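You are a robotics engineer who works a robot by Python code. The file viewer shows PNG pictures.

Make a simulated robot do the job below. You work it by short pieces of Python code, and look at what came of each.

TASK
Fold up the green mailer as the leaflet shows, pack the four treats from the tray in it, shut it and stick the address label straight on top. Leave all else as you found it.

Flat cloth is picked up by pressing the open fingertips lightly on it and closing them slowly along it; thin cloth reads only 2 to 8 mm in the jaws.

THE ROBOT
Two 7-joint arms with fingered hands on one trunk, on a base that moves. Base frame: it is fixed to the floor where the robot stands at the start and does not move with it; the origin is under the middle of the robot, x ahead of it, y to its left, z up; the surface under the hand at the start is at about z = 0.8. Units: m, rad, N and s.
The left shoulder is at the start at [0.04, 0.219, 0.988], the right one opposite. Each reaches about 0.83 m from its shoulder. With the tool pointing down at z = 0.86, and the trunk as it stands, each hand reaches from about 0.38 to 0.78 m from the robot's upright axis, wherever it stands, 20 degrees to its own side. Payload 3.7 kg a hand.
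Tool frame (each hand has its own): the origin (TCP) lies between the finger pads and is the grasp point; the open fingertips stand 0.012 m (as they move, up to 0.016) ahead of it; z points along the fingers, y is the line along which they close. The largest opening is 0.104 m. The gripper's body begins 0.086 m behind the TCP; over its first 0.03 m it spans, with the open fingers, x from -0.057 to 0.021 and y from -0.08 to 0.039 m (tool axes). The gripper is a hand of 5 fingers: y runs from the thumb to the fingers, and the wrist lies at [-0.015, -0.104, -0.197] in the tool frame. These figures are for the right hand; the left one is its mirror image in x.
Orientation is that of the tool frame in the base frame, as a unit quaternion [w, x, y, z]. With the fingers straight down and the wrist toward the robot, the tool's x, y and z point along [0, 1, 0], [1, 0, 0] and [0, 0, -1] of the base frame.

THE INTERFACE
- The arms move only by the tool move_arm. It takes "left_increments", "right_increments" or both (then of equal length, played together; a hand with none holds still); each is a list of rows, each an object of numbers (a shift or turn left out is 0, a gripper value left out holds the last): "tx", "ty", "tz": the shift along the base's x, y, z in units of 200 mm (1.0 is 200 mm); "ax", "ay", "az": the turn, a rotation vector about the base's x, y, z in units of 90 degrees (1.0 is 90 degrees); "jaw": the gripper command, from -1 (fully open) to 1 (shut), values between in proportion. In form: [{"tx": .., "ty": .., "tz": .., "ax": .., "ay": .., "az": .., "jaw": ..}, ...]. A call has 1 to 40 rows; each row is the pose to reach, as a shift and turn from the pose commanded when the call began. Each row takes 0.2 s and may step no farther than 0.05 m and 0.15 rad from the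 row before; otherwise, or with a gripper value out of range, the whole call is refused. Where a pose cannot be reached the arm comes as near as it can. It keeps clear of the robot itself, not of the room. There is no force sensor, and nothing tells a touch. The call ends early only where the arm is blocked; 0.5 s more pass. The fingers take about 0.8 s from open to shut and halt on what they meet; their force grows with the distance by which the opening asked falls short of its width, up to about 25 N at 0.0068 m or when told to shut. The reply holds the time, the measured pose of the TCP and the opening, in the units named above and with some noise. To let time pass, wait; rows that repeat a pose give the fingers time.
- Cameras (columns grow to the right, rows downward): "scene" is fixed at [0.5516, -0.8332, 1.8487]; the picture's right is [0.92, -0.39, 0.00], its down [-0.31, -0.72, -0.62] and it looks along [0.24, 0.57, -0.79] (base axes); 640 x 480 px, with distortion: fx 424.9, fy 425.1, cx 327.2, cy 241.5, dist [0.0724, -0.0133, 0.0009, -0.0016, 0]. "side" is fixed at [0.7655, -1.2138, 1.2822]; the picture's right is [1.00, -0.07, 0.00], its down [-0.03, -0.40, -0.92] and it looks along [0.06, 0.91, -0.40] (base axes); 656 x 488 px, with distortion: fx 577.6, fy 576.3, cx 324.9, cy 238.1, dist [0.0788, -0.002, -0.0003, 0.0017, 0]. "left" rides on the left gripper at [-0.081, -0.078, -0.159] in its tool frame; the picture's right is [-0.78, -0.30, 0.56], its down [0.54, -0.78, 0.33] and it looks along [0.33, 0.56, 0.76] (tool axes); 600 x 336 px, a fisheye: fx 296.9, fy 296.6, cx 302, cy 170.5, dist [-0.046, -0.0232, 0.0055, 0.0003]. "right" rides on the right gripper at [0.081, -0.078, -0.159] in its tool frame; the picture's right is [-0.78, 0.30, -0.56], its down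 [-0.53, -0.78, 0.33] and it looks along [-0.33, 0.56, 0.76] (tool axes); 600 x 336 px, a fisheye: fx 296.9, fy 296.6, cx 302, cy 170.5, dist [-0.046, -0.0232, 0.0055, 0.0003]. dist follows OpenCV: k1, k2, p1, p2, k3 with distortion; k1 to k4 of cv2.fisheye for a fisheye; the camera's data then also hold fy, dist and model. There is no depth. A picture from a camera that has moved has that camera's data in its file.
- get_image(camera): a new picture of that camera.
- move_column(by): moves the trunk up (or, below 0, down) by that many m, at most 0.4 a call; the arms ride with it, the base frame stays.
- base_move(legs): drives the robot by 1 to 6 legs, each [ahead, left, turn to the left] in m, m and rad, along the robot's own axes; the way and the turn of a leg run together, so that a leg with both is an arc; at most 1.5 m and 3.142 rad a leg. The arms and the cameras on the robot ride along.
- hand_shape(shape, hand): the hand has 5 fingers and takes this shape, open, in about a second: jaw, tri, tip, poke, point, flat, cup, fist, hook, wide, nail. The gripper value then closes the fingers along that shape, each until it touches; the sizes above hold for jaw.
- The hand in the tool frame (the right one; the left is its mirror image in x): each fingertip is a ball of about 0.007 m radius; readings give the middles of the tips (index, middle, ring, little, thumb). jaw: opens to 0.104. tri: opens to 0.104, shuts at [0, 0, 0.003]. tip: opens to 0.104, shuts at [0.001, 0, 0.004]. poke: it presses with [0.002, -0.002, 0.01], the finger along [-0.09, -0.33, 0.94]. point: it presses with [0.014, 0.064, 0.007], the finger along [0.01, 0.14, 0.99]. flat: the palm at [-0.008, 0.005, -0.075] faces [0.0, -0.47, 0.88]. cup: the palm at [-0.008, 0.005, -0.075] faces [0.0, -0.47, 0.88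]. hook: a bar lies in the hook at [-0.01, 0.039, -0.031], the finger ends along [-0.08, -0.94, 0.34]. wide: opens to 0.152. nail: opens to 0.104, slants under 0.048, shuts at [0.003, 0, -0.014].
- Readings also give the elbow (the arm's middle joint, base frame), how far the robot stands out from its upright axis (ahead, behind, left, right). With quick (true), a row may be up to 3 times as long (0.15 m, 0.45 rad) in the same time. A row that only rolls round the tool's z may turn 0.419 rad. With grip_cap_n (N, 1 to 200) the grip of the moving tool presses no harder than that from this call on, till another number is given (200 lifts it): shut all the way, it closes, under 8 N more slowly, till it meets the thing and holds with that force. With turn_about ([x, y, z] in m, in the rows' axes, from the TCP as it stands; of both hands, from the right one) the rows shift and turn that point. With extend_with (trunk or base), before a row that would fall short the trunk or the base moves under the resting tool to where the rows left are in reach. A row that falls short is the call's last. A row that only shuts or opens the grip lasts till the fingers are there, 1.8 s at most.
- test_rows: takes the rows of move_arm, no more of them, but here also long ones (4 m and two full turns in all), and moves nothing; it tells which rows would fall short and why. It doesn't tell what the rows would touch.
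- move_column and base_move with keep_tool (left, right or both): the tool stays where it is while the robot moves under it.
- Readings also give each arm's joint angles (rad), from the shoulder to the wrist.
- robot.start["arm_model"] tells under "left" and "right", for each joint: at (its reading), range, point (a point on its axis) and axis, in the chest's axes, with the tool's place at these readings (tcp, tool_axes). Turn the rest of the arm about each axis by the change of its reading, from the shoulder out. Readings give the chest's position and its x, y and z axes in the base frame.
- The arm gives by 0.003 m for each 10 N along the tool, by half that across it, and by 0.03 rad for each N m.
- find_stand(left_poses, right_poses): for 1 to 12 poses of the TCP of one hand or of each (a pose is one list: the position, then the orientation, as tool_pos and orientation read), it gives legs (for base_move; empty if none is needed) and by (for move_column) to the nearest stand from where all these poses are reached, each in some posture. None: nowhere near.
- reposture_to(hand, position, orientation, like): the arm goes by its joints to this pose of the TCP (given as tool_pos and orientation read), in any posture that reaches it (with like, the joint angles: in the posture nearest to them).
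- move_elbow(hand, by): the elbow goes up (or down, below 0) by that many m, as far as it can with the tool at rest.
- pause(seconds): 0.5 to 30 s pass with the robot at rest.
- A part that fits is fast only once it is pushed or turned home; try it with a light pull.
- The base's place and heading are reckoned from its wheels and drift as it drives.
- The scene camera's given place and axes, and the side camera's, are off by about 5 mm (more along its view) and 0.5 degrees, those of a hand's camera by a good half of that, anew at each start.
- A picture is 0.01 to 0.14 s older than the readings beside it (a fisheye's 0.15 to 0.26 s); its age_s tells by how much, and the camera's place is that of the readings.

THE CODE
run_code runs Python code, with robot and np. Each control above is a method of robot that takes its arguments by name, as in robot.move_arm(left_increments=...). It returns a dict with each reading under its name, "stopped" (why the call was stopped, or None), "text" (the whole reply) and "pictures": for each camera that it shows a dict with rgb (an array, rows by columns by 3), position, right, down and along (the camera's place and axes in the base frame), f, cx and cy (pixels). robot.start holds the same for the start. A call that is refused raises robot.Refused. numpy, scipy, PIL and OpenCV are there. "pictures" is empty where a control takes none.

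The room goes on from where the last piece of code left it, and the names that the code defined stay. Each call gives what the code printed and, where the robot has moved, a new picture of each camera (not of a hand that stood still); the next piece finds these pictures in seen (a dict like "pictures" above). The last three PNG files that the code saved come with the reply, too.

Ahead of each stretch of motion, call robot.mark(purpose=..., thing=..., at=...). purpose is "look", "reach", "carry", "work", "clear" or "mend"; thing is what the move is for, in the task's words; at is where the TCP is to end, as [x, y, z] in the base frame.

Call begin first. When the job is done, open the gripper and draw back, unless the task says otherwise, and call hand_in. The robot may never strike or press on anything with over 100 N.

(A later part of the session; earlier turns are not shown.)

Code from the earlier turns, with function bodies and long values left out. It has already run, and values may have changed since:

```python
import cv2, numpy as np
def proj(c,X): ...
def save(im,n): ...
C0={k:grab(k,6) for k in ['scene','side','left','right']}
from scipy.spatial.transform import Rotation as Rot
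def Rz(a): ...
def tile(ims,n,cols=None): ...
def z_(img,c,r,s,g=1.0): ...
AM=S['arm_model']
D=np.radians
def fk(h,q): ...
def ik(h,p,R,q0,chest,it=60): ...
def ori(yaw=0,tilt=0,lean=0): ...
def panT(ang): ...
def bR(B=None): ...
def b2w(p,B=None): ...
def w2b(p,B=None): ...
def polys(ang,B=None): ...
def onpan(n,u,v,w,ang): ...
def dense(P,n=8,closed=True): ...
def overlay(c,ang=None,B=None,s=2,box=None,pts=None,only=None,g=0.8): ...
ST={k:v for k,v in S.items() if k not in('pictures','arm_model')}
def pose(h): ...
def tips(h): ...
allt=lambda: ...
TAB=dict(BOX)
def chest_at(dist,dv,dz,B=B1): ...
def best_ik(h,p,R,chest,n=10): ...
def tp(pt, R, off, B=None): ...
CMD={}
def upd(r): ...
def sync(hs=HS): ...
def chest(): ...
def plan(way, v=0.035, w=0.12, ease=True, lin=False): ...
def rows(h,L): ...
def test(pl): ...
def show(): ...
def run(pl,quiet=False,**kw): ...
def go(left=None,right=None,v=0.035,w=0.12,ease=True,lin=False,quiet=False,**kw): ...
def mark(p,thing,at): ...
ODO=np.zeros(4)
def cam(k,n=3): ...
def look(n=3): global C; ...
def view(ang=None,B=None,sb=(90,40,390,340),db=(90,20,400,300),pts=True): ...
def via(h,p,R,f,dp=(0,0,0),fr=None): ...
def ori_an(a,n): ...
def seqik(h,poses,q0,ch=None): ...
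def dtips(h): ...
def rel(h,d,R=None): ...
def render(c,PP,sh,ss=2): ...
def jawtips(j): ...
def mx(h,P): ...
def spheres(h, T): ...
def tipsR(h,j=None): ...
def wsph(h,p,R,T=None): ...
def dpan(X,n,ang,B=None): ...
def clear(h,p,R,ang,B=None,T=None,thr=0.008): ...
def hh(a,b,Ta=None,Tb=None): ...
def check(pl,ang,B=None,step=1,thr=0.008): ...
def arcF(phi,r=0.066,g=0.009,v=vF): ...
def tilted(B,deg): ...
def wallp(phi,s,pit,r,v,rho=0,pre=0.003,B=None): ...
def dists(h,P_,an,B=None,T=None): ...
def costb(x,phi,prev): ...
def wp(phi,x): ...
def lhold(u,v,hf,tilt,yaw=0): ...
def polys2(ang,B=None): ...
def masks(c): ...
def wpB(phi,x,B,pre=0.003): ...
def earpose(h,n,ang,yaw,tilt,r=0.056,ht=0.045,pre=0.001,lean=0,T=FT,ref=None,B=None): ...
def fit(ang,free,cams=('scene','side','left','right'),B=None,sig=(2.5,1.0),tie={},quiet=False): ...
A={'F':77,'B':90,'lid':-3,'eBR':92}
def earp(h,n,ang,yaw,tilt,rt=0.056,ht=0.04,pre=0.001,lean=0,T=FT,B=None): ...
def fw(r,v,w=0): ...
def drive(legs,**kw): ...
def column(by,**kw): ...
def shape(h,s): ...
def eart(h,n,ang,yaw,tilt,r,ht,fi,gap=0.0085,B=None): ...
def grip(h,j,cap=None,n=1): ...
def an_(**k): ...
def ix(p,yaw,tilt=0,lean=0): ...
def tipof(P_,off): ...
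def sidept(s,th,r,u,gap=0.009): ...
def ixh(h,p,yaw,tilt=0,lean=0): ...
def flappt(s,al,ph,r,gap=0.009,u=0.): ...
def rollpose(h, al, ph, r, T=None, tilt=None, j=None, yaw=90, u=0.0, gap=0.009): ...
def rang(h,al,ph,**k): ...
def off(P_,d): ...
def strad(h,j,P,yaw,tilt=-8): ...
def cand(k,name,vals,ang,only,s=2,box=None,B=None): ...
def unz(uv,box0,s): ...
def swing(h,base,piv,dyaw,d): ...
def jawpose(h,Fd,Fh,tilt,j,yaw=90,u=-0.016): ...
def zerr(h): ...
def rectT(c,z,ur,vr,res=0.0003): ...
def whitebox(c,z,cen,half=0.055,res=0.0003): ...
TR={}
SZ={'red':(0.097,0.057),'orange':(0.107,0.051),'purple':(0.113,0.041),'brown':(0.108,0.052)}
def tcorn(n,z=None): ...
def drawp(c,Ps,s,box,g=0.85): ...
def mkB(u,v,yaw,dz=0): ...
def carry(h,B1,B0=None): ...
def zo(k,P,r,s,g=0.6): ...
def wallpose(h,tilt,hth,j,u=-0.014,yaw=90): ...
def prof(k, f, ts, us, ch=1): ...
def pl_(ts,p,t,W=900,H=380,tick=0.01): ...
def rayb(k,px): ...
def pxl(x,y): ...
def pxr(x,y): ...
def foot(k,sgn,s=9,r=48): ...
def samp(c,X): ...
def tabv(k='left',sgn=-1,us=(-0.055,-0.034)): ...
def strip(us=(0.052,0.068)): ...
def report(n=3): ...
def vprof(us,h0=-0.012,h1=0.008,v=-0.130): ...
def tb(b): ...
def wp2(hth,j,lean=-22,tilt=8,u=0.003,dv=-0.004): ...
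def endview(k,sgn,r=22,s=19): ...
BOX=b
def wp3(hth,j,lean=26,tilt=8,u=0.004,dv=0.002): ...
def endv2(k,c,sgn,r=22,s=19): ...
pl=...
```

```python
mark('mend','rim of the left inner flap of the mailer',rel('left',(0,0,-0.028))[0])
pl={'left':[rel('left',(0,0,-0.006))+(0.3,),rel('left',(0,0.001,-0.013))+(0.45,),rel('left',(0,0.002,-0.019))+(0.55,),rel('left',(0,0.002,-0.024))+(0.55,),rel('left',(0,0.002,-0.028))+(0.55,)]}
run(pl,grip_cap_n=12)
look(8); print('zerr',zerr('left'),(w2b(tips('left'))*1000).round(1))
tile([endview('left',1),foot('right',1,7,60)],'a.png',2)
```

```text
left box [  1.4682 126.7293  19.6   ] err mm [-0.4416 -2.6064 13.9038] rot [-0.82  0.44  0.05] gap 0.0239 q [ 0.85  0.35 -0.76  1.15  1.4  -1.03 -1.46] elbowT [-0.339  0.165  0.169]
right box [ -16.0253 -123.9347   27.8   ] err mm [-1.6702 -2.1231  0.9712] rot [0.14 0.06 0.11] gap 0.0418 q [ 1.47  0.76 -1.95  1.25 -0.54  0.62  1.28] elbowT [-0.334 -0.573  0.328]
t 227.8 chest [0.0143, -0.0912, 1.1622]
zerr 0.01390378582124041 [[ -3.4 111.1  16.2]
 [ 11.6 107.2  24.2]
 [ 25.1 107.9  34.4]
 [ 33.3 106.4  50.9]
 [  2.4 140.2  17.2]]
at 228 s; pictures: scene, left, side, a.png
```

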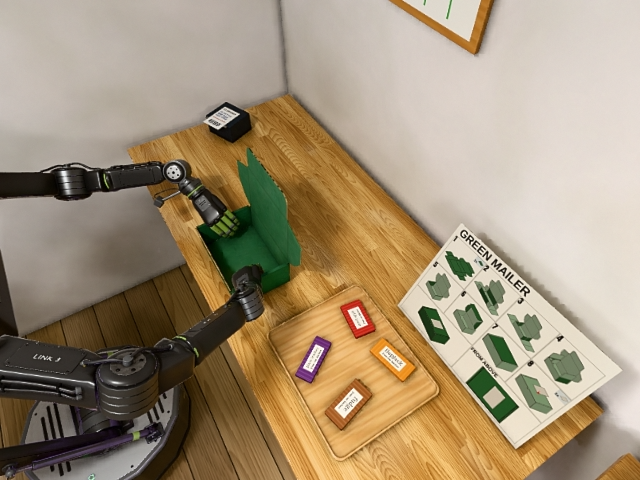

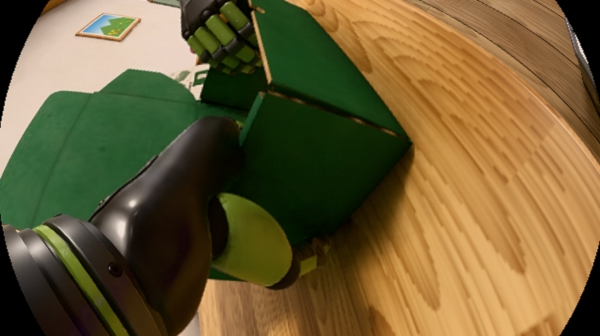

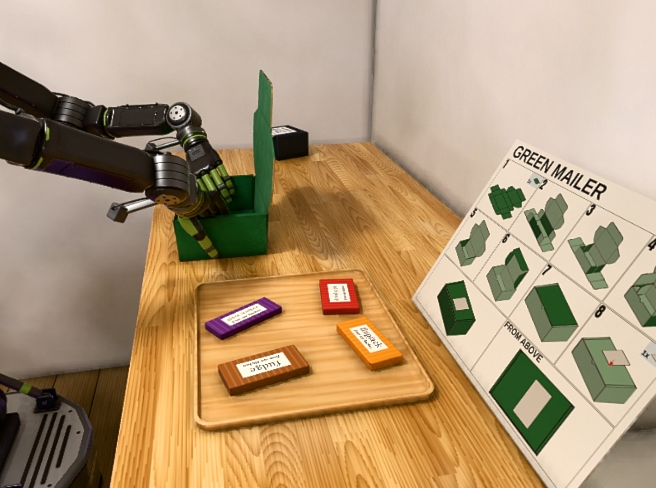

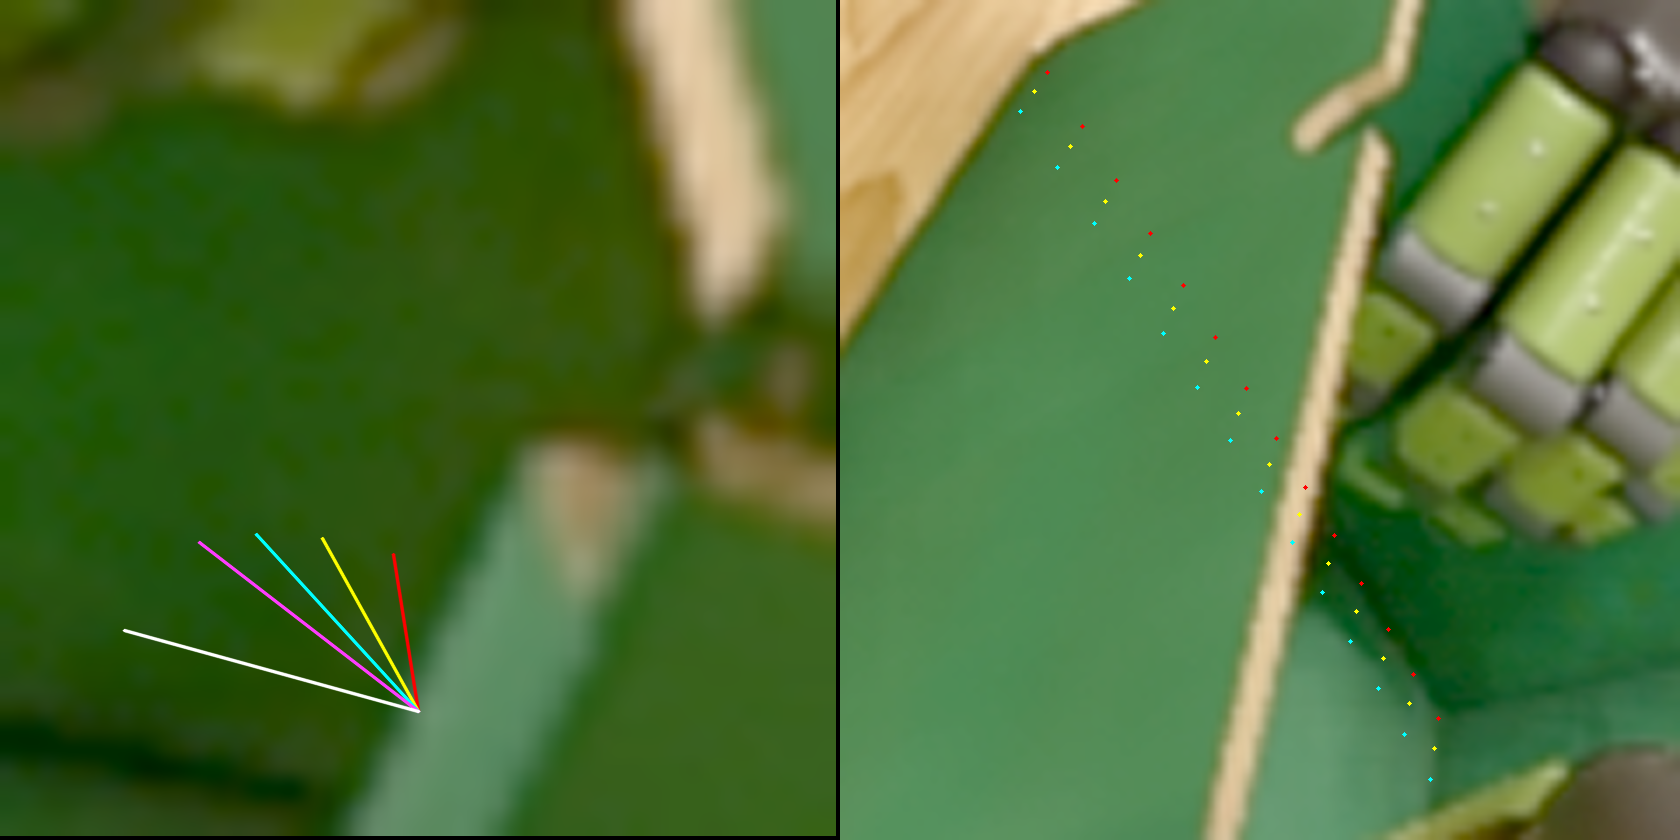

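```python
def chestAt(u,v,z=None,dyaw=0):
    cp,cR=chest(); p0=w2b(np.r_[ST['robot x, y, heading'][:2],0],TAB); d=bR(TAB)@np.array([u-p0[0],v-p0[1],0]); c=cp+d
    if z: c[2]=z
    return c,cR
print('robot T',w2b(np.r_[ST['robot x, y, heading'][:2],0],TAB),np.degrees(ST['robot x, y, heading'][2]-TAB['yaw']))
chA=chestAt(-0.49,-0.33)
def gp(n,h=0.0155,dl=0):
    t=TR[n]; return tp([t['c'][0],t['c'][1],h],ori(t['ang']-90),[0,0,0],TAB)
def pp(h): return tp([0.0,0.0,h],ori(0),[0,0,0],BOX)
seq=[('pre',tp([0.07,-0.58,0.13],ori(0),[0,0,0],TAB))]
for n in ('red','brown','orange','purple'): seq+=[(n+'^',gp(n,0.12)),(n,gp(n)),('up',gp(n,0.12)),('box^',pp(0.125)),('box',pp(0.02)),('box^',pp(0.125))]
qs=seqik('right',[('lift',rel('right',(0,0,0.1))),('turn',tp([-0.057,-0.40,0.13],ori(45),[0,0,0],TAB)),('turn',tp([-0.057,-0.40,0.13],ori(0),[0,0,0],TAB))],ST['right_joint angles'])
seqik('right',seq,qs[-1],chA)
LP=rel('left',(0,-0.002,0.030))
seqik('left',[('A',LP)],ST['left_joint angles'],chA); seqik('left',[('B',LP)],ST['left_joint angles'],chestAt(-0.56,-0.17))
print(AM['right']['lo'],AM['right']['hi'])
for h_ in (0.013,0.05,0.125): print(hh(LP,pp(h_),jawtips(0.1),jawtips(-0.3)),clear('right',*pp(h_),A,BOX,jawtips(-0.3),0.03))
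```

```text
robot T [-0.6122 -0.1507 -0.8015] -0.0010555174142021797
lift     [ 1.72  0.8  -2.03  1.36 -0.58  0.69  1.48] err 0.000 elb [-0.34 -0.58  0.39] wr [-0.09 -0.47  0.3 ]
turn     [ 2.07  0.77 -2.51  1.51 -0.69  0.49  2.48] err 0.000 elb [-0.36 -0.58  0.46] wr [-0.12 -0.48  0.33]
turn     [ 2.15  0.7  -2.53  1.76  1.2  -0.61  1.28] err 0.000 elb [-0.36 -0.57  0.48] wr [-0.16 -0.41  0.33]
pre      [ 2.14  0.69 -2.53  1.74  1.21 -0.61  1.27] err 0.000 elb [-0.23 -0.74  0.48] wr [-0.03 -0.59  0.33]
red^     [ 1.96  0.39 -2.51  1.27  1.55 -0.6   1.15] err 0.000 elb [-0.17 -0.66  0.46] wr [ 0.06 -0.55  0.32]
red      [ 1.73  0.34 -2.53  1.14  1.34 -0.48  1.35] err 0.000 elb [-0.15 -0.64  0.39] wr [ 0.06 -0.55  0.21]
up       [ 1.97  0.38 -2.53  1.27  1.56 -0.59  1.15] err 0.000 elb [-0.17 -0.66  0.46] wr [ 0.06 -0.55  0.32]
box^     [ 2.2  -0.37 -2.41  1.53  1.6  -0.75  1.91] err 0.000 elb [-0.21 -0.42  0.52] wr [-0.12 -0.23  0.32]
box      [ 1.86 -0.37 -2.45  1.43  1.26 -0.84  2.09] err 0.000 elb [-0.17 -0.42  0.43] wr [-0.12 -0.23  0.22]
box^     [ 2.18 -0.34 -2.37  1.53  1.56 -0.79  1.91] err 0.000 elb [-0.21 -0.43  0.52] wr [-0.12 -0.23  0.32]
brown^   [ 2.1   0.73 -2.53  1.64  1.36 -1.31  2.19] err 0.000 elb [-0.24 -0.75  0.47] wr [-0.02 -0.63  0.32]
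brown    [ 1.83  0.67 -2.53  1.53  1.24 -1.17  2.33] err 0.000 elb [-0.2  -0.74  0.41] wr [-0.02 -0.63  0.21]
up       [ 2.1   0.73 -2.53  1.64  1.36 -1.31  2.19] err 0.000 elb [-0.24 -0.75  0.47] wr [-0.02 -0.63  0.32]
box^     [ 2.09 -0.27 -2.28  1.53  1.45 -0.91  1.9 ] err 0.000 elb [-0.19 -0.45  0.5 ] wr [-0.12 -0.23  0.32]
box      [ 1.84 -0.35 -2.42  1.43  1.24 -0.87  2.07] err 0.000 elb [-0.17 -0.43  0.43] wr [-0.12 -0.23  0.22]
box^     [ 2.14 -0.31 -2.33  1.53  1.51 -0.84  1.91] err 0.000 elb [-0.2  -0.44  0.51] wr [-0.12 -0.23  0.32]
orange^  [ 1.83  0.66 -2.4   0.95  2.3  -0.56 -0.22] err 0.000 elb [-0.2  -0.73  0.41] wr [ 0.08 -0.73  0.32]
orange   [ 1.56  0.61 -2.31  0.78  2.39 -0.44 -0.37] err 0.000 elb [-0.19 -0.72  0.34] wr [ 0.08 -0.73  0.21]
up       [ 1.84  0.65 -2.43  0.94  2.34 -0.55 -0.24] err 0.000 elb [-0.2  -0.73  0.42] wr [ 0.08 -0.73  0.32]
box^     [ 2.17 -0.34 -2.36  1.53  1.55 -0.81  1.91] err 0.000 elb [-0.2  -0.43  0.52] wr [-0.12 -0.23  0.32]
box      [ 1.86 -0.37 -2.45  1.43  1.26 -0.84  2.09] err 0.000 elb [-0.17 -0.42  0.43] wr [-0.12 -0.23  0.22]
box^     [ 2.18 -0.34 -2.37  1.53  1.56 -0.79  1.91] err 0.000 elb [-0.21 -0.43  0.52] wr [-0.12 -0.23  0.32]
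purple^  [ 2.15  0.46 -2.54  1.86  1.38 -1.21  2.32] err 0.000 elb [-0.2  -0.68  0.51] wr [-0.06 -0.51  0.32]
purple   [ 1.86  0.42 -2.54  1.75  1.18 -1.16  2.47] err 0.000 elb [-0.17 -0.67  0.43] wr [-0.06 -0.51  0.21]
up       [ 2.14  0.47 -2.53  1.85  1.37 -1.22  2.32] err 0.000 elb [-0.2  -0.68  0.5 ] wr [-0.06 -0.51  0.32]
box^     [ 2.12 -0.29 -2.31  1.53  1.49 -0.87  1.91] err 0.000 elb [-0.19 -0.44  0.51] wr [-0.12 -0.23  0.32]
box      [ 1.86 -0.37 -2.44  1.43  1.26 -0.84  2.08] err 0.000 elb [-0.17 -0.42  0.43] wr [-0.12 -0.23  0.22]
box^     [ 2.17 -0.34 -2.37  1.53  1.55 -0.8   1.91] err 0.000 elb [-0.2  -0.43  0.52] wr [-0.12 -0.23  0.32]
A        [ 0.46  0.92 -0.52  1.66  1.69 -1.07 -1.56] err 0.000 elb [-0.35  0.14  0.19] wr [-0.07  0.04  0.2 ]
B        [ 0.75  0.51 -0.75  1.47  1.36 -1.03 -1.3 ] err 0.000 elb [-0.32  0.19  0.16] wr [-0.07  0.04  0.2 ]
[-1.1519 -0.4014 -2.5656  0.3    -2.8623 -2.0071 -3.002 ] [2.9671 2.5656 2.5656 2.5133 2.8623 2.0071 3.002 ]
f1/palm 54 ['base-f1 0', 'F-th 28', 'B-f1 19', 'table-f1 3']
f2/palm 65 ['B-f1 23', 'lid-f1 23']
f2/f0 76 ['lid-f1 29']
at 228 s; pictures: none, as the robot has not moved
```

```python
R0=CMD['right'][1]
PRE=tp([-0.057,-0.41,0.135],ori(-5),[0,0,0],TAB)
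up=rel('right',(-0.02,0,0.085))
wayR=[up+(0.1,),via('right',PRE[0],PRE[1],0.5,(0,0,0.062),0.4)+(-0.1,),PRE+(-0.3,)]
pl=plan({'right':wayR},v=0.035,w=0.125); r=test(pl); print(len(pl['right']),r['text'][:600])
check(pl,A,step=2,thr=0.012)
```

```text
TEST 17 rows: right hand would fall short: row 15, 16, 17 (row 15: joint 5, 7 at its end (1 is at the shoulder); short by 0.002 m and 0.087 rad; another posture of the arm reaches the last pose; with extend_with the robot looks for a place from which the rows are in reach)
right fingertips at the last pose, as now bent (base frame): [[0.631, -0.261, 0.933], [0.633, -0.278, 0.933], [0.634, -0.295, 0.937], [0.637, -0.31, 0.949], [0.576, -0.27, 0.934]]
17 right hand would fall short: row 15, 16, 17 (row 15: joint 5, 7 at its end (1 is at the shoulder); short by 0.002 m and 0.087 rad; another posture of the arm reaches the last pose; with extend_with the robot looks for a place from which the rows are in reach)
right fingertips at the last pose, as now bent (base frame): [[0.631, -0.261, 0.933], [0.633, -0.278, 0.933], [0.634, -0.295, 0.937], [0.637, -0.31, 0.949], [0.576, -0.27, 0.934]]
0 f1/f1 156  r:[]
2 f1/f1 176  r:[]
4 f1/f0 191  r:[]
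6 f1/f0 210  r:[]
8 f1/f0 225  r:[]
10 f1/f0 239  r:[] IK0.223
12 f1/f0 254  r:[]
14 f1/f0 268  r:[]
16 f1/f0 278  r:[]
at 228 s; pictures: scene, side
```

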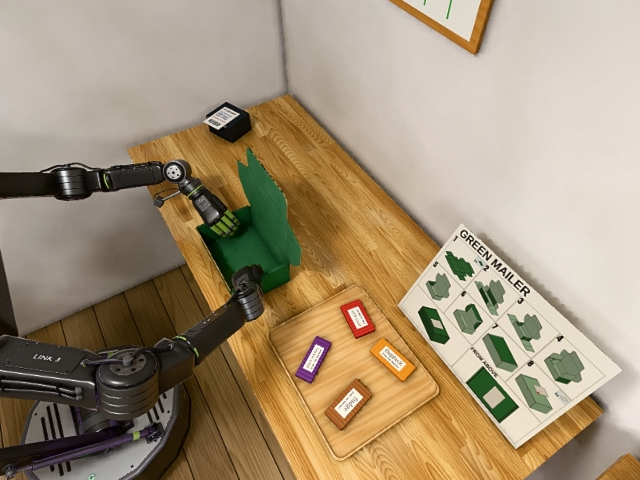

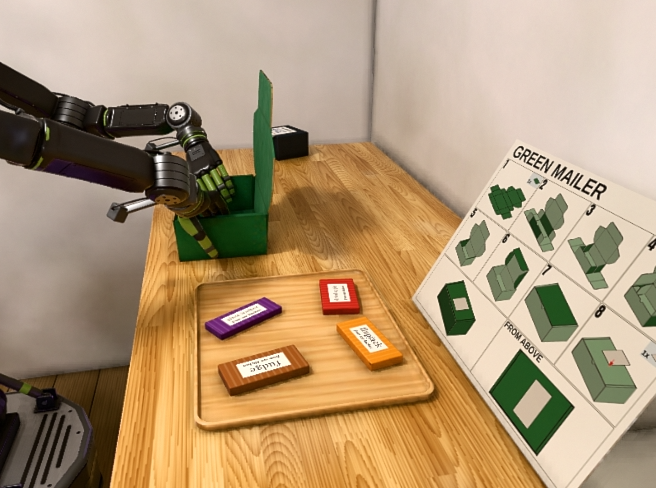

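```python
def fkw(h,q,ch=None):
    cp,cR=ch or chest(); p,R,Ps,As=fk(h,q); return cp+cR@p,cR@R
LIFT=tp([-0.065,-0.375,0.135],ori(85,8,-22),[0,0,0],TAB)
q1,e,_=ik('right',*LIFT,ST['right_joint angles'],chest(),200); print(q1.round(2),e)
PRE=tp([-0.03,-0.45,0.135],ori(-5),[0,0,0],TAB)
for guess in ([1.9,0.7,-1.9,1.6,1.1,-1.0,1.0],[1.6,0.6,-1.3,1.6,1.1,-1.4,0.7]):
    q2,e,_=ik('right',*PRE,guess,chest(),200); print(q2.round(2),e)
    for s in np.linspace(0,1,7):
        p,R=fkw('right',q1+(q2-q1)*s); print('   ',w2b(p,TAB).round(3),clear('right',p,R,A,BOX,jawtips(0),0.04))
    seq=[]
    for n in ('red','brown','orange','purple'): seq+=[(n,gp(n)),('up',gp(n,0.12)),('box^',pp(0.125)),('box',pp(0.02)),('box^',pp(0.125))]
    seqik('right',seq[:10],q2,chA)
```

```text
[ 1.8   0.96 -2.08  1.52 -0.63  0.66  1.52] 1.3002858239596463e-05
[ 1.78  0.93 -1.97  1.61  1.15 -0.91  0.98] 8.293859239455375e-06
    [-0.065 -0.375  0.135] []
    [-0.02 -0.35  0.18] []
    [ 0.02  -0.356  0.213] ['lid-f2 27', 'tuck-f2 30', 'wR-f2 24']
    [ 0.046 -0.384  0.222] ['lid-f0 25', 'tuck-f0 30', 'wR-f1 11']
    [ 0.049 -0.418  0.205] ['wR-f0 -1']
    [ 0.024 -0.442  0.171] ['wR-f0 24']
    [-0.03  -0.45   0.135] []
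red      [ 1.5   0.51 -1.99  1.14  1.06 -0.75  1.16] err 0.000 elb [-0.17 -0.69  0.33] wr [ 0.06 -0.55  0.21]
up       [ 1.7   0.57 -1.95  1.27  1.2  -0.91  1.06] err 0.000 elb [-0.18 -0.71  0.39] wr [ 0.06 -0.55  0.32]
box^     [ 1.72 -0.07 -1.86  1.53  1.07 -1.35  1.75] err 0.000 elb [-0.14 -0.51  0.4 ] wr [-0.12 -0.23  0.32]
box      [ 1.53 -0.12 -2.01  1.43  0.9  -1.23  1.85] err 0.000 elb [-0.14 -0.49  0.34] wr [-0.12 -0.23  0.22]
box^     [ 1.73 -0.07 -1.87  1.53  1.08 -1.34  1.75] err 0.000 elb [-0.14 -0.51  0.4 ] wr [-0.12 -0.23  0.32]
brown    [ 1.62  0.82 -2.15  1.53  1.05 -1.38  2.23] err 0.000 elb [-0.23 -0.77  0.36] wr [-0.02 -0.63  0.21]
up       [ 1.84  0.89 -2.1   1.64  1.15 -1.56  2.11] err 0.000 elb [-0.25 -0.79  0.41] wr [-0.02 -0.63  0.32]
box^     [ 1.74 -0.07 -1.88  1.53  1.09 -1.32  1.76] err 0.000 elb [-0.14 -0.51  0.41] wr [-0.12 -0.23  0.32]
box      [ 1.55 -0.13 -2.04  1.43  0.92 -1.21  1.86] err 0.000 elb [-0.14 -0.49  0.35] wr [-0.12 -0.23  0.22]
box^     [ 1.75 -0.08 -1.89  1.53  1.1  -1.31  1.77] err 0.000 elb [-0.14 -0.51  0.41] wr [-0.12 -0.23  0.32]
[ 1.34  0.95 -1.34  1.61  0.98 -1.16  0.82] 0.0001258374998080579
    [-0.065 -0.375  0.135] []
    [-0.009 -0.341  0.189] []
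    [ 0.037 -0.35   0.231] ['lid-f1 19', 'tuck-f2 17', 'wR-f1 22']
    [ 0.065 -0.385  0.241] ['lid-f0 25', 'tuck-f0 25', 'wR-f0 22']
    [ 0.064 -0.424  0.219] ['wR-f0 15']
    [ 0.032 -0.448  0.176] ['wR-f0 26']
    [-0.03  -0.45   0.135] []
red      [ 1.21  0.54 -1.42  1.14  0.79 -0.97  0.94] err 0.000 elb [-0.19 -0.7   0.26] wr [ 0.06 -0.55  0.21]
up       [ 1.37  0.6  -1.37  1.27  0.9  -1.17  0.89] err 0.000 elb [-0.19 -0.71  0.31] wr [ 0.06 -0.55  0.32]
box^     [ 1.36 -0.03 -1.47  1.53  0.71 -1.65  1.51] err 0.000 elb [-0.15 -0.52  0.3 ] wr [-0.12 -0.23  0.32]
box      [ 1.2  -0.04 -1.61  1.43  0.56 -1.48  1.57] err 0.000 elb [-0.16 -0.52  0.25] wr [-0.12 -0.23  0.22]
box^     [ 1.36 -0.03 -1.47  1.53  0.71 -1.65  1.51] err 0.000 elb [-0.15 -0.52  0.3 ] wr [-0.12 -0.23  0.32]
brown    [ 1.07  0.88 -1.32  1.53  0.67 -1.68  1.98] err 0.000 elb [-0.26 -0.78  0.26] wr [-0.02 -0.63  0.21]
up       [ 1.25  0.93 -1.26  1.64  0.77 -1.88  1.88] err 0.000 elb [-0.26 -0.79  0.3 ] wr [-0.02 -0.63  0.32]
box^     [ 1.23 -0.05 -1.33  1.53  0.56 -1.73  1.39] err 0.000 elb [-0.16 -0.51  0.26] wr [-0.12 -0.23  0.32]
box      [ 1.07 -0.04 -1.45  1.43  0.41 -1.54  1.44] err 0.000 elb [-0.18 -0.52  0.21] wr [-0.12 -0.23  0.22]
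box^     [ 1.22 -0.06 -1.32  1.53  0.54 -1.74  1.38] err 0.000 elb [-0.16 -0.51  0.26] wr [-0.12 -0.23  0.32]
at 228 s; pictures: none, as the robot has not moved
```

```python
LIFT=tp([-0.10,-0.40,0.135],ori(85,8,-22),[0,0,0],TAB)
PRE=tp([-0.07,-0.44,0.135],ori(-5),[0,0,0],TAB)
wayR=[rel('right',(-0.012,0,0.05))+(0.1,),rel('right',(-0.035,-0.015,0.092))+(0.0,),LIFT+(-0.2,)]
plR=plan({'right':wayR},v=0.03,w=0.12)['right']
plL=[rel('left',(0,0,0.005))+(0.55,),rel('left',(0,-0.001,0.011))+(0.5,),rel('left',(0,-0.002,0.018))+(0.4,),rel('left',(0,-0.003,0.026))+(0.25,),rel('left',(0,-0.003,0.033))+(0.1,),rel('left',(0,-0.003,0.036))+(0.05,)]
plL+= [plL[-1]]*(len(plR)-len(plL))
pl={'left':plL,'right':plR}; print(len(plR),test(pl)['text'][:50]); check({'right':plR},A,thr=0.012)
mark('clear','side walls of the mailer',LIFT[0])
run(pl,grip_cap_n=200)
q1=np.array(ST['right_joint angles'])
q2,e,_=ik('right',*PRE,[1.8,0.8,-1.8,1.6,1.1,-1.0,0.95],chest(),200); print(q2.round(2),e)
for s in np.linspace(0,1,7):
    p,R=fkw('right',q1+(q2-q1)*s); print('   ',w2b(p,TAB).round(3),clear('right',p,R,A,BOX,jawtips(-0.2),0.06))
look(6); tile([endview('left',1),foot('left',-1,7,60)],'a.png',2)
```

```text
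TEST 7 rows: every row is in reach
left fingertips at the last pose, as now bent (base frame): [[0.604, 0.037, 0.84], [0.619, 0.038, 0.847], [0.632, 0.04, 0.858], [0.64, 0.04, 0.876], [0.606, 0.074, 0.839]]
right fingertips at the last pose, as now bent (base frame): [[0.553, -0.238, 0.935], [0.569, -0.236, 0.941], [0.583, -0.236, 0.951], [0.592, -0.235, 0.968], [0.564, -0.292, 0.931]]
7 every row is in reach
left fingertips at the last 
0 f1/f1 154  r:[]
1 f1/f1 159  r:[]
2 f1/f1 170  r:[]
3 f1/f1 189  r:[]
4 f1/f1 208  r:[]
5 f1/f1 234  r:[]
6 f1/f1 246  r:[]
left box [  3.2421 125.6009  42.    ] err mm [ 1.2669 -0.7356  0.3038] rot [-0.05 -0.08  0.15] gap 0.0489 q [ 0.88  0.37 -0.76  1.22  1.37 -1.06 -1.39] elbowT [-0.335  0.173  0.182]
right box [ -83.0703 -186.3081  135.3   ] err mm [-0.5898 -0.4306  0.3   ] rot [-0.12 -0.08 -0.03] gap 0.0597 q [ 1.86  1.12 -2.11  1.67 -0.71  0.68  1.54] elbowT [-0.426 -0.646  0.394]
t 229.9 chest [0.0171, -0.091, 1.1599]
[ 1.73  1.03 -1.87  1.82  1.05 -1.02  1.07] 2.34427522027693e-06
    [-0.102 -0.403  0.136] ['F-f0 49', 'eFR-f0 51', 'oR-f0 48', 'sR-f0 48', 'iR-f0 51']
    [-0.057 -0.369  0.184] []
    [-0.016 -0.367  0.22 ] []
    [ 0.01  -0.387  0.23 ] ['lid-f0 52', 'tuck-f0 55', 'wR-f1 43']
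    [ 0.014 -0.415  0.211] ['wR-f1 29']
    [-0.013 -0.435  0.174] ['wR-f0 49']
    [-0.07  -0.44   0.135] []
at 230 s; pictures: scene, right, left, side, a.png
```

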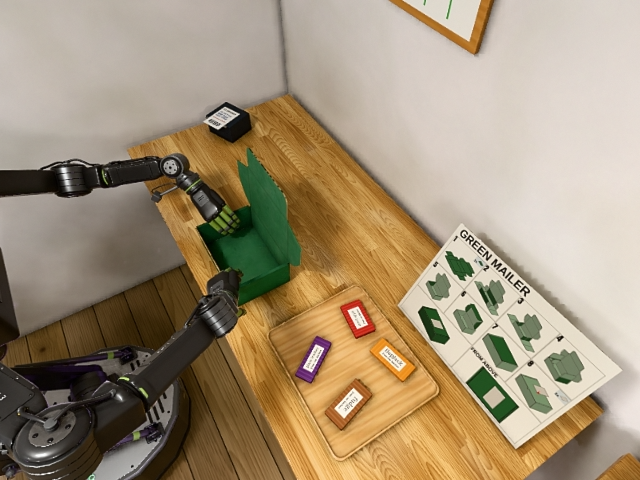

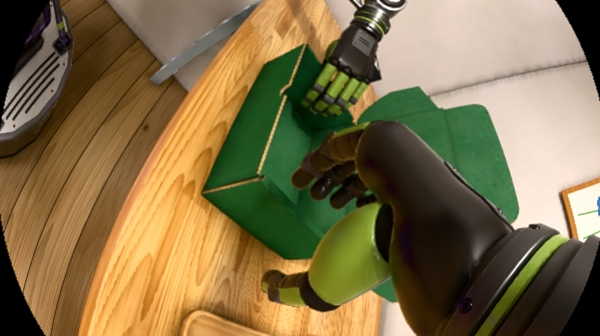

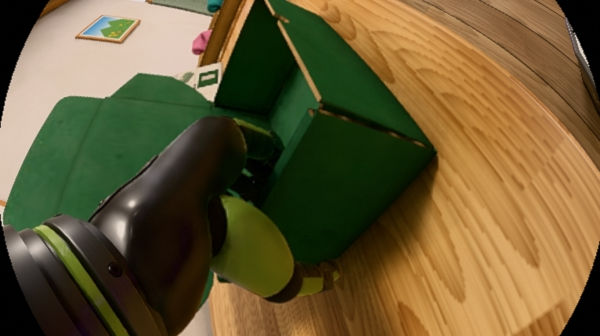

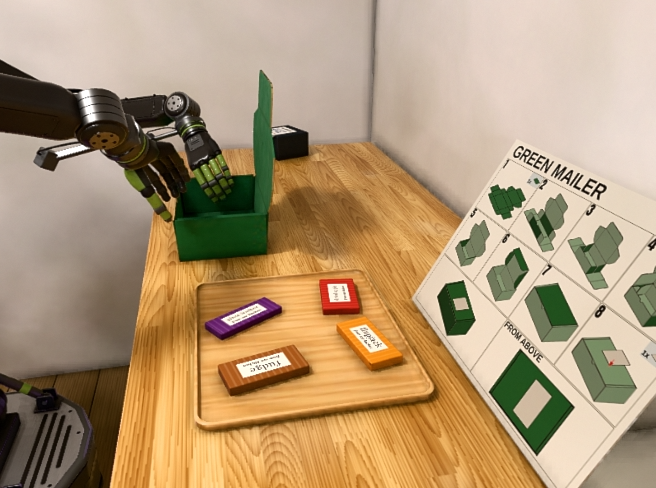

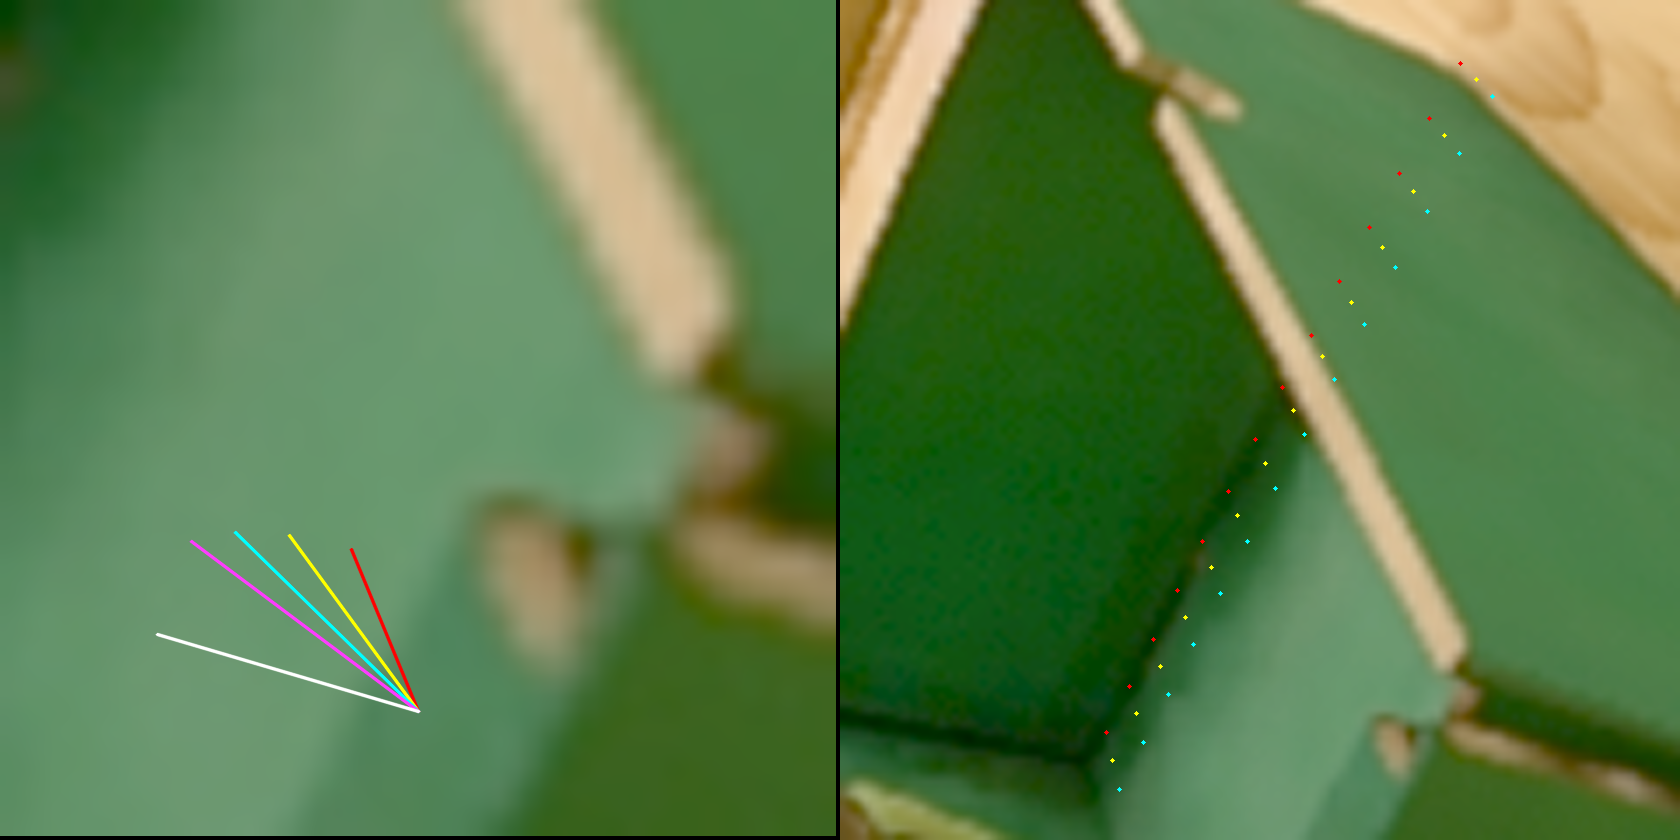

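```python
a0,b0=fit(A,['u','v','yaw','B','lid'],('scene','side'),BOX); print({k:round(a0[k],1) for k in ('B','lid')})
a1,b1=fit(a0,['u','v','yaw'],('left','right'),BOX)
def quat(R): x=Rot.from_matrix(R).as_quat(); return [float(x[3]),float(x[0]),float(x[1]),float(x[2])]
mark('reach','red treat on the tray',gp('red')[0])
r=robot.reposture_to(hand='right',position=[float(x) for x in PRE[0]],orientation=quat(PRE[1]),like=[float(x) for x in q2]); upd(r); sync(['right']); show()
p0=w2b(np.r_[ST['robot x, y, heading'][:2],0],TAB)
LW=pose('left')
drive([[float(-0.49-p0[0]),float(-0.325-p0[1]),0.0]],keep_tool='left'); show()
print(w2b(np.r_[ST['robot x, y, heading'][:2],0],TAB), (pose('left')[0]-LW[0])*1000)
```

```text
cost 43 {'B': '88.5(0)', 'lid': '-3.0(0)'} T mm [  -8.8 -215.6    0. ] yaw -1.41 pitch 0.0 roll 0.0
{'B': 88.5, 'lid': -3.0}
cost 62 {} T mm [  -7.6 -214.7    0. ] yaw 0.12 pitch 0.0 roll 0.0
left box [  2.3243 124.7077  42.2   ] err mm [ 0.3492 -1.6288  0.5038] rot [-0.03 -0.09  0.04] gap 0.049 q [ 0.89  0.38 -0.77  1.23  1.38 -1.06 -1.37] elbowT [-0.333  0.174  0.174]
right box [ -52.1309 -225.8464  135.2   ] err mm [0. 0. 0.] rot [0. 0. 0.] gap 0.0599 q [ 1.73  1.04 -1.83  1.82  1.06 -1.04  1.04] elbowT [-0.399 -0.63   0.376]
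t 233.5 chest [0.017, -0.0894, 1.1553]
base [ 0.0177 -0.0914  0.146 ] -> [0.1604, -0.2456, 0.147]
left box [  3.9488 128.032   42.7   ] err mm [0. 0. 0.] rot [0. 0. 0.] gap 0.049 q [ 0.48  0.93 -0.5   1.71  1.67 -1.08 -1.5 ] elbowT [-0.348  0.147  0.185]
right box [  76.2421 -393.8471  135.7   ] err mm [0. 0. 0.] rot [0. 0. 0.] gap 0.0599 q [ 1.73  1.04 -1.83  1.82  1.06 -1.04  1.04] elbowT [-0.277 -0.804  0.377]
t 238.2 chest [0.1632, -0.2419, 1.154]
[-0.4935 -0.324  -0.8015] [1.2 3.5 0.5]
at 238 s; pictures: scene, right, side
```

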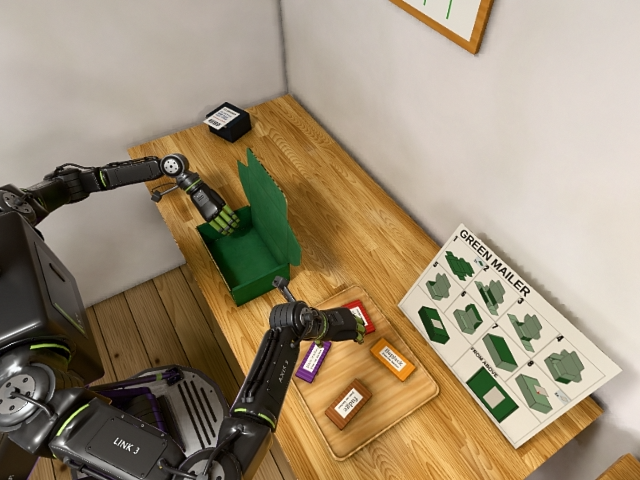

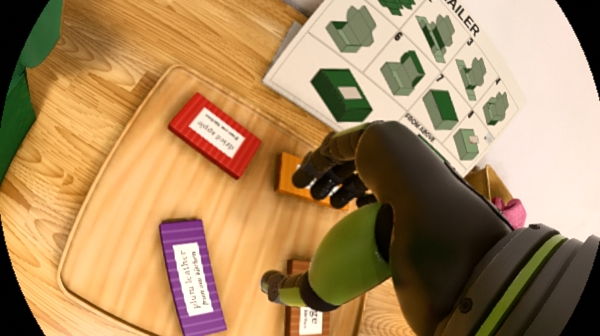

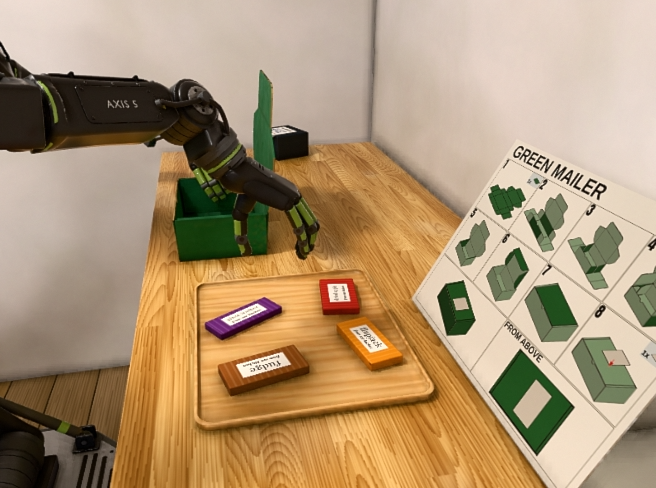

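```python
A['B']=88.5; A['lid']=-3.0
look(5)
a2,b2=fit(A,['u','v','yaw'],('left',),b1)
def tpoly(n,top=True):
    t=TR[n]; L,W=SZ[n]; R=Rz(D(t['ang'])); z=(t['z'] if top else 0.806)-TAB['z']
    return np.array([b2w(np.r_[t['c'],z]+R@np.array([a*L/2,b*W/2,0]),TAB) for a,b in((1,1),(1,-1),(-1,-1),(-1,1))])
def tov(k,s=3,box=None,names=None):
    c=C[k]; im=overlay(c,None,None,s=s,box=box); x0,y0=(box[0],box[1]) if box else (0,0)
    for n in names or TR:
        for top,col in((True,(0,255,255)),(False,(255,255,255))):
            uv=(proj(c,dense(tpoly(n,top)))-[x0,y0]+0.5)*s-0.5
            for a_,b_ in zip(uv[:-1],uv[1:]):
                if abs(a_).max()<5000 and abs(b_).max()<5000: cv2.line(im,tuple((a_*16).astype(int).tolist()),tuple((b_*16).astype(int).tolist()),col,1,cv2.LINE_AA,4)
    return im
save(tov('right',4,(120,60,400,336)),'a.png')
```

```text
cost 38 {} T mm [  -7.  -210.3    0. ] yaw 0.43 pitch 0.0 roll 0.0
at 238 s; pictures: a.png
```

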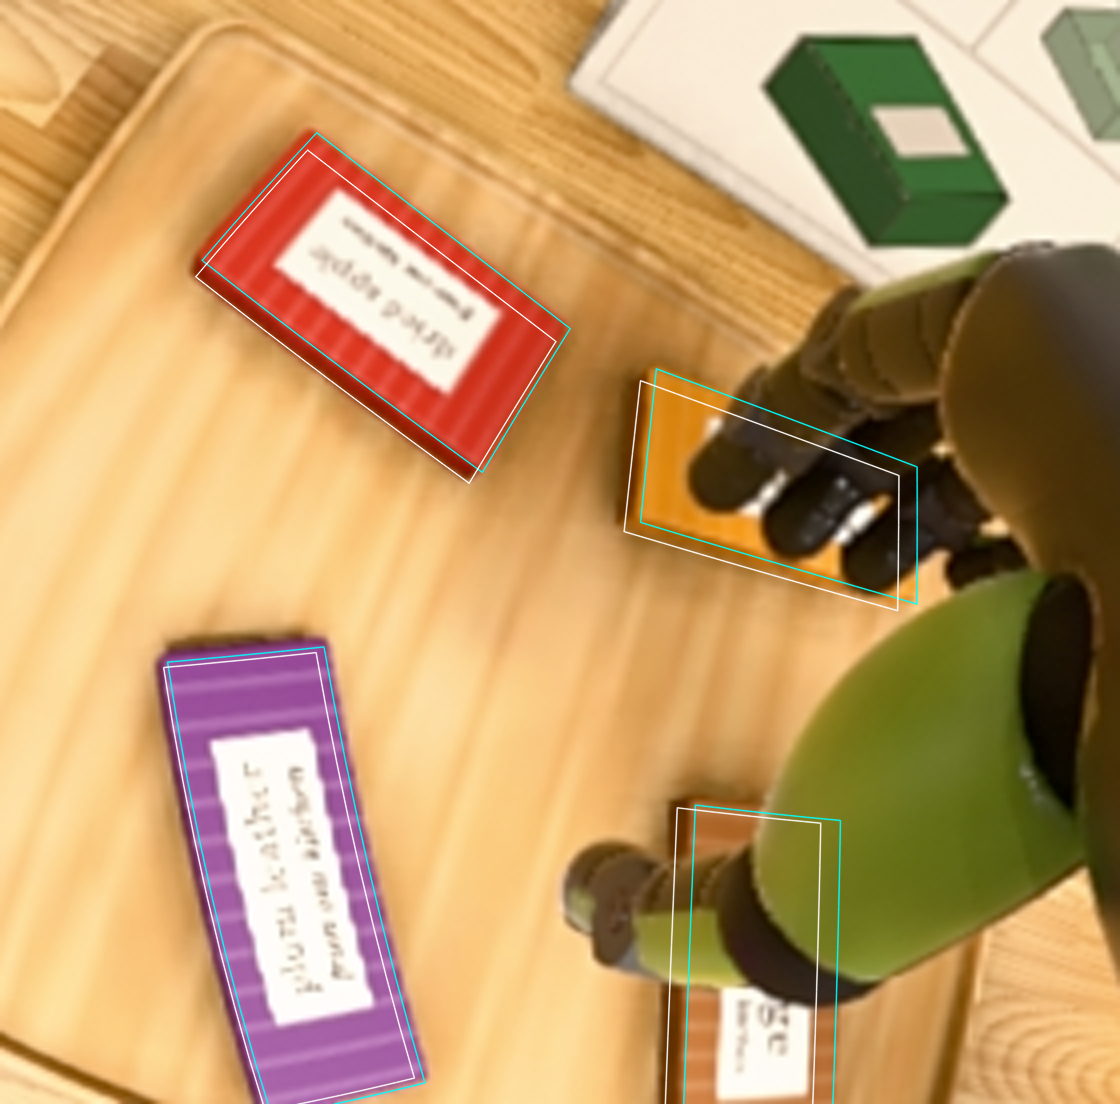

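```python
ims=[]
for c in (C['right'],C0['scene']):
    im=rectT(c,0.808,(0.09,0.27),(-0.79,-0.47),0.0004); ims.append(im)
print(ims[0].shape)
tile(ims,'a.png',2)
```

```text
(451, 801, 3)
at 238 s; pictures: a.png
```

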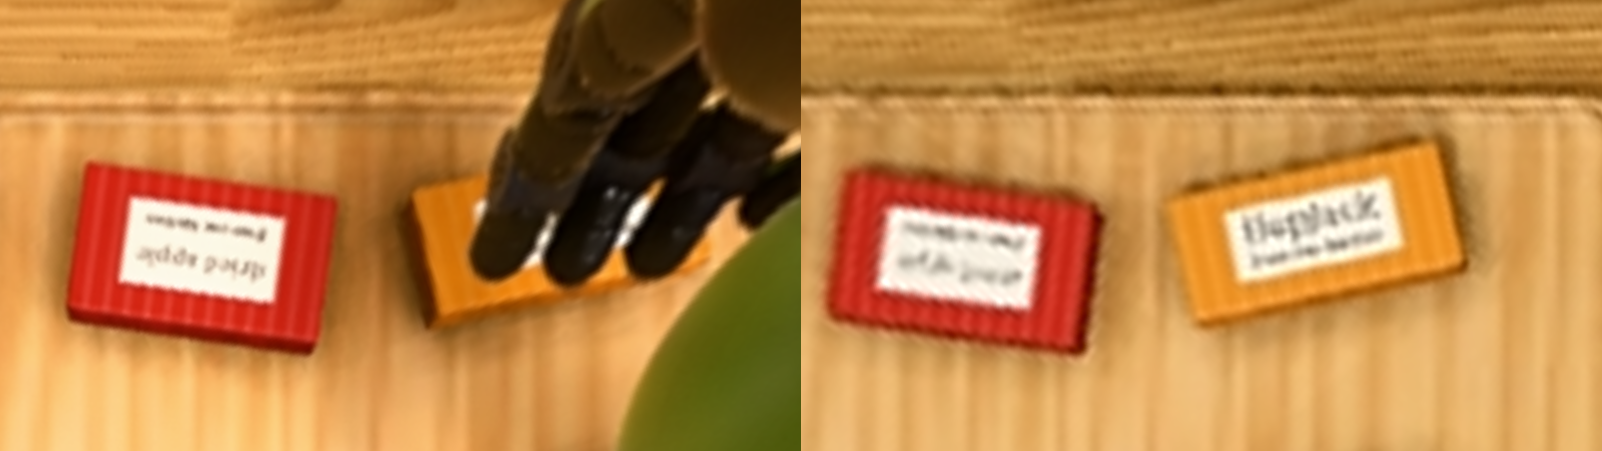

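```python
ODO[:3]+=bR(TAB)@np.array([0.0003,0.002,0]) ; print(ODO)
for n in TR: TR[n]['c']=TR[n]['c']+np.array([0.0003,0.0017])
BOX=mkB(-0.0078,-0.2125,-0.5)
mark('reach','red treat on the tray',gp('red')[0])
shape('right','tri'); print(ST['right_fingertips'],ST['right_finger_gap'])
def jw(gap): return 1-2*gap/0.104
G=gp('red',0.045)
go(right=[via('right',G[0],G[1],0.6,(0,0,0.02))+(jw(0.08),),G+(jw(0.070),)],v=0.035)
print(ST['right_fingertips'],ST['right_finger_gap'])
look(4); save(tov('right',3,(120,60,450,336)),'a.png')
```

```text
[0.    0.002 0.    0.   ]
[[0.0095, 0.0586, 0.003], [-0.0096, 0.059, 0.0038], [-0.0247, -0.0077, -0.0511], [-0.0373, -0.0092, -0.0554], [-0.0003, -0.0594, 0.0023]] 0.0972
left box [ -2.2707 124.3609  41.6   ] err mm [-2.234  -0.0951 -1.1   ] rot [0. 0. 0.] gap 0.049 q [ 0.47  0.93 -0.5   1.71  1.67 -1.08 -1.5 ] elbowT [-0.346  0.147  0.186]
right box [ 173.3003 -335.0913   44.9   ] err mm [-1.7483  0.7137 -0.1   ] rot [-0.09 -0.07  0.25] gap 0.0709 q [ 1.5   0.6  -1.83  1.24  1.02 -0.87  1.09] elbowT [-0.184 -0.702  0.331]
t 241.5 chest [0.163, -0.2409, 1.155]
[[0.0087, 0.0419, 0.0032], [-0.0091, 0.0421, 0.0043], [-0.0254, -0.0066, -0.0559], [-0.0368, -0.0082, -0.0616], [0.0005, -0.0439, 0.003]] 0.0709
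at 242 s; pictures: scene, right, side, a.png
```

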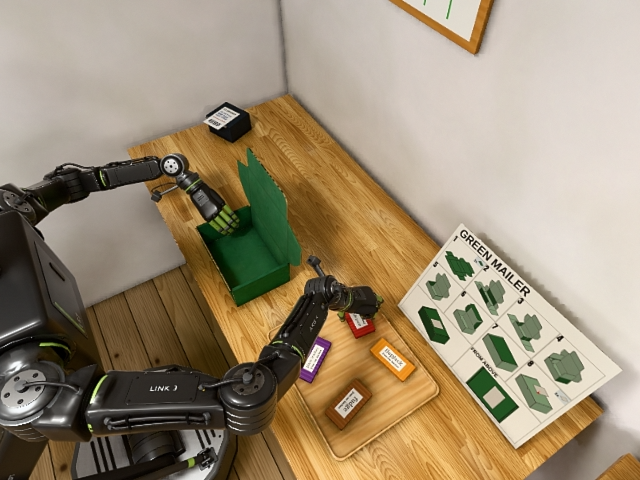

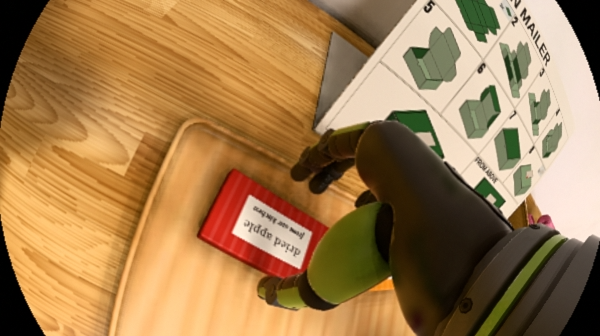

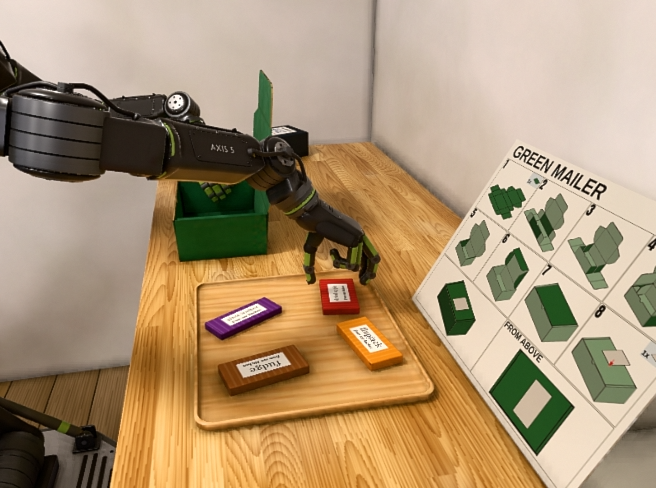

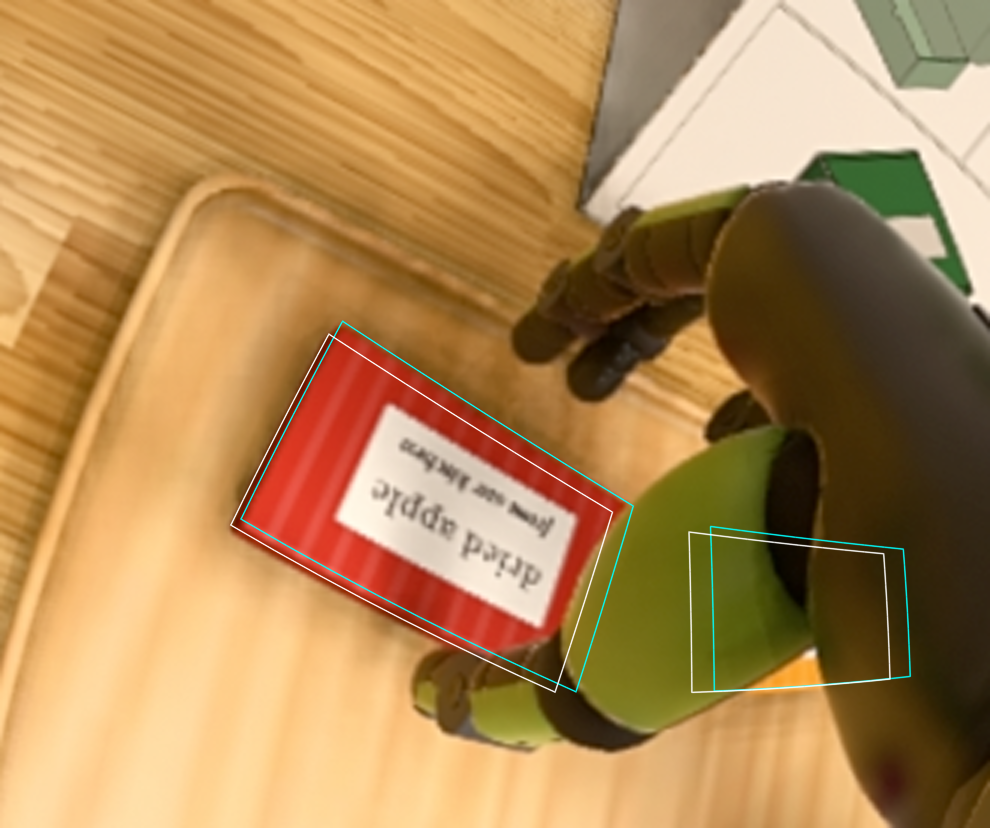

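```python
def gp(n,h=0.0155,dy=0.002):
    t=TR[n]; return tp([t['c'][0],t['c'][1],h],ori(t['ang']-90),[0,-dy,0],TAB)
go(right=[gp('red',0.0152)],v=0.012); print('zerr',zerr('right'))
grip('right',1.0,cap=7)
print(ST['right_fingertips'],zerr('right'))
look(3); tile([tov('right',3,(150,100,420,336)),z_(C['side']['rgb'],(340,285),50,7,0.7)],'a.png',2)
```

```text
left box [ -2.3835 124.2755  41.7   ] err mm [-2.3468 -0.1805 -1.    ] rot [0. 0. 0.] gap 0.049 q [ 0.47  0.93 -0.5   1.71  1.67 -1.08 -1.5 ] elbowT [-0.346  0.147  0.186]
right box [ 175.9404 -337.1722   14.6   ] err mm [-1.089  -1.0904 -0.6   ] rot [-0.09 -0.07  0.25] gap 0.0708 q [ 1.44  0.57 -1.83  1.18  0.98 -0.82  1.09] elbowT [-0.179 -0.693  0.316]
t 242.6 chest [0.163, -0.2408, 1.155]
zerr -0.0005999999999999339
right gap 0.0565
[[0.0087, 0.0341, 0.0042], [-0.0085, 0.0339, 0.0035], [-0.0254, -0.0066, -0.0559], [-0.0368, -0.0082, -0.0616], [0.0003, -0.0368, 0.0028]] -0.0005999999999999339
at 244 s; pictures: scene, right, side, a.png
```

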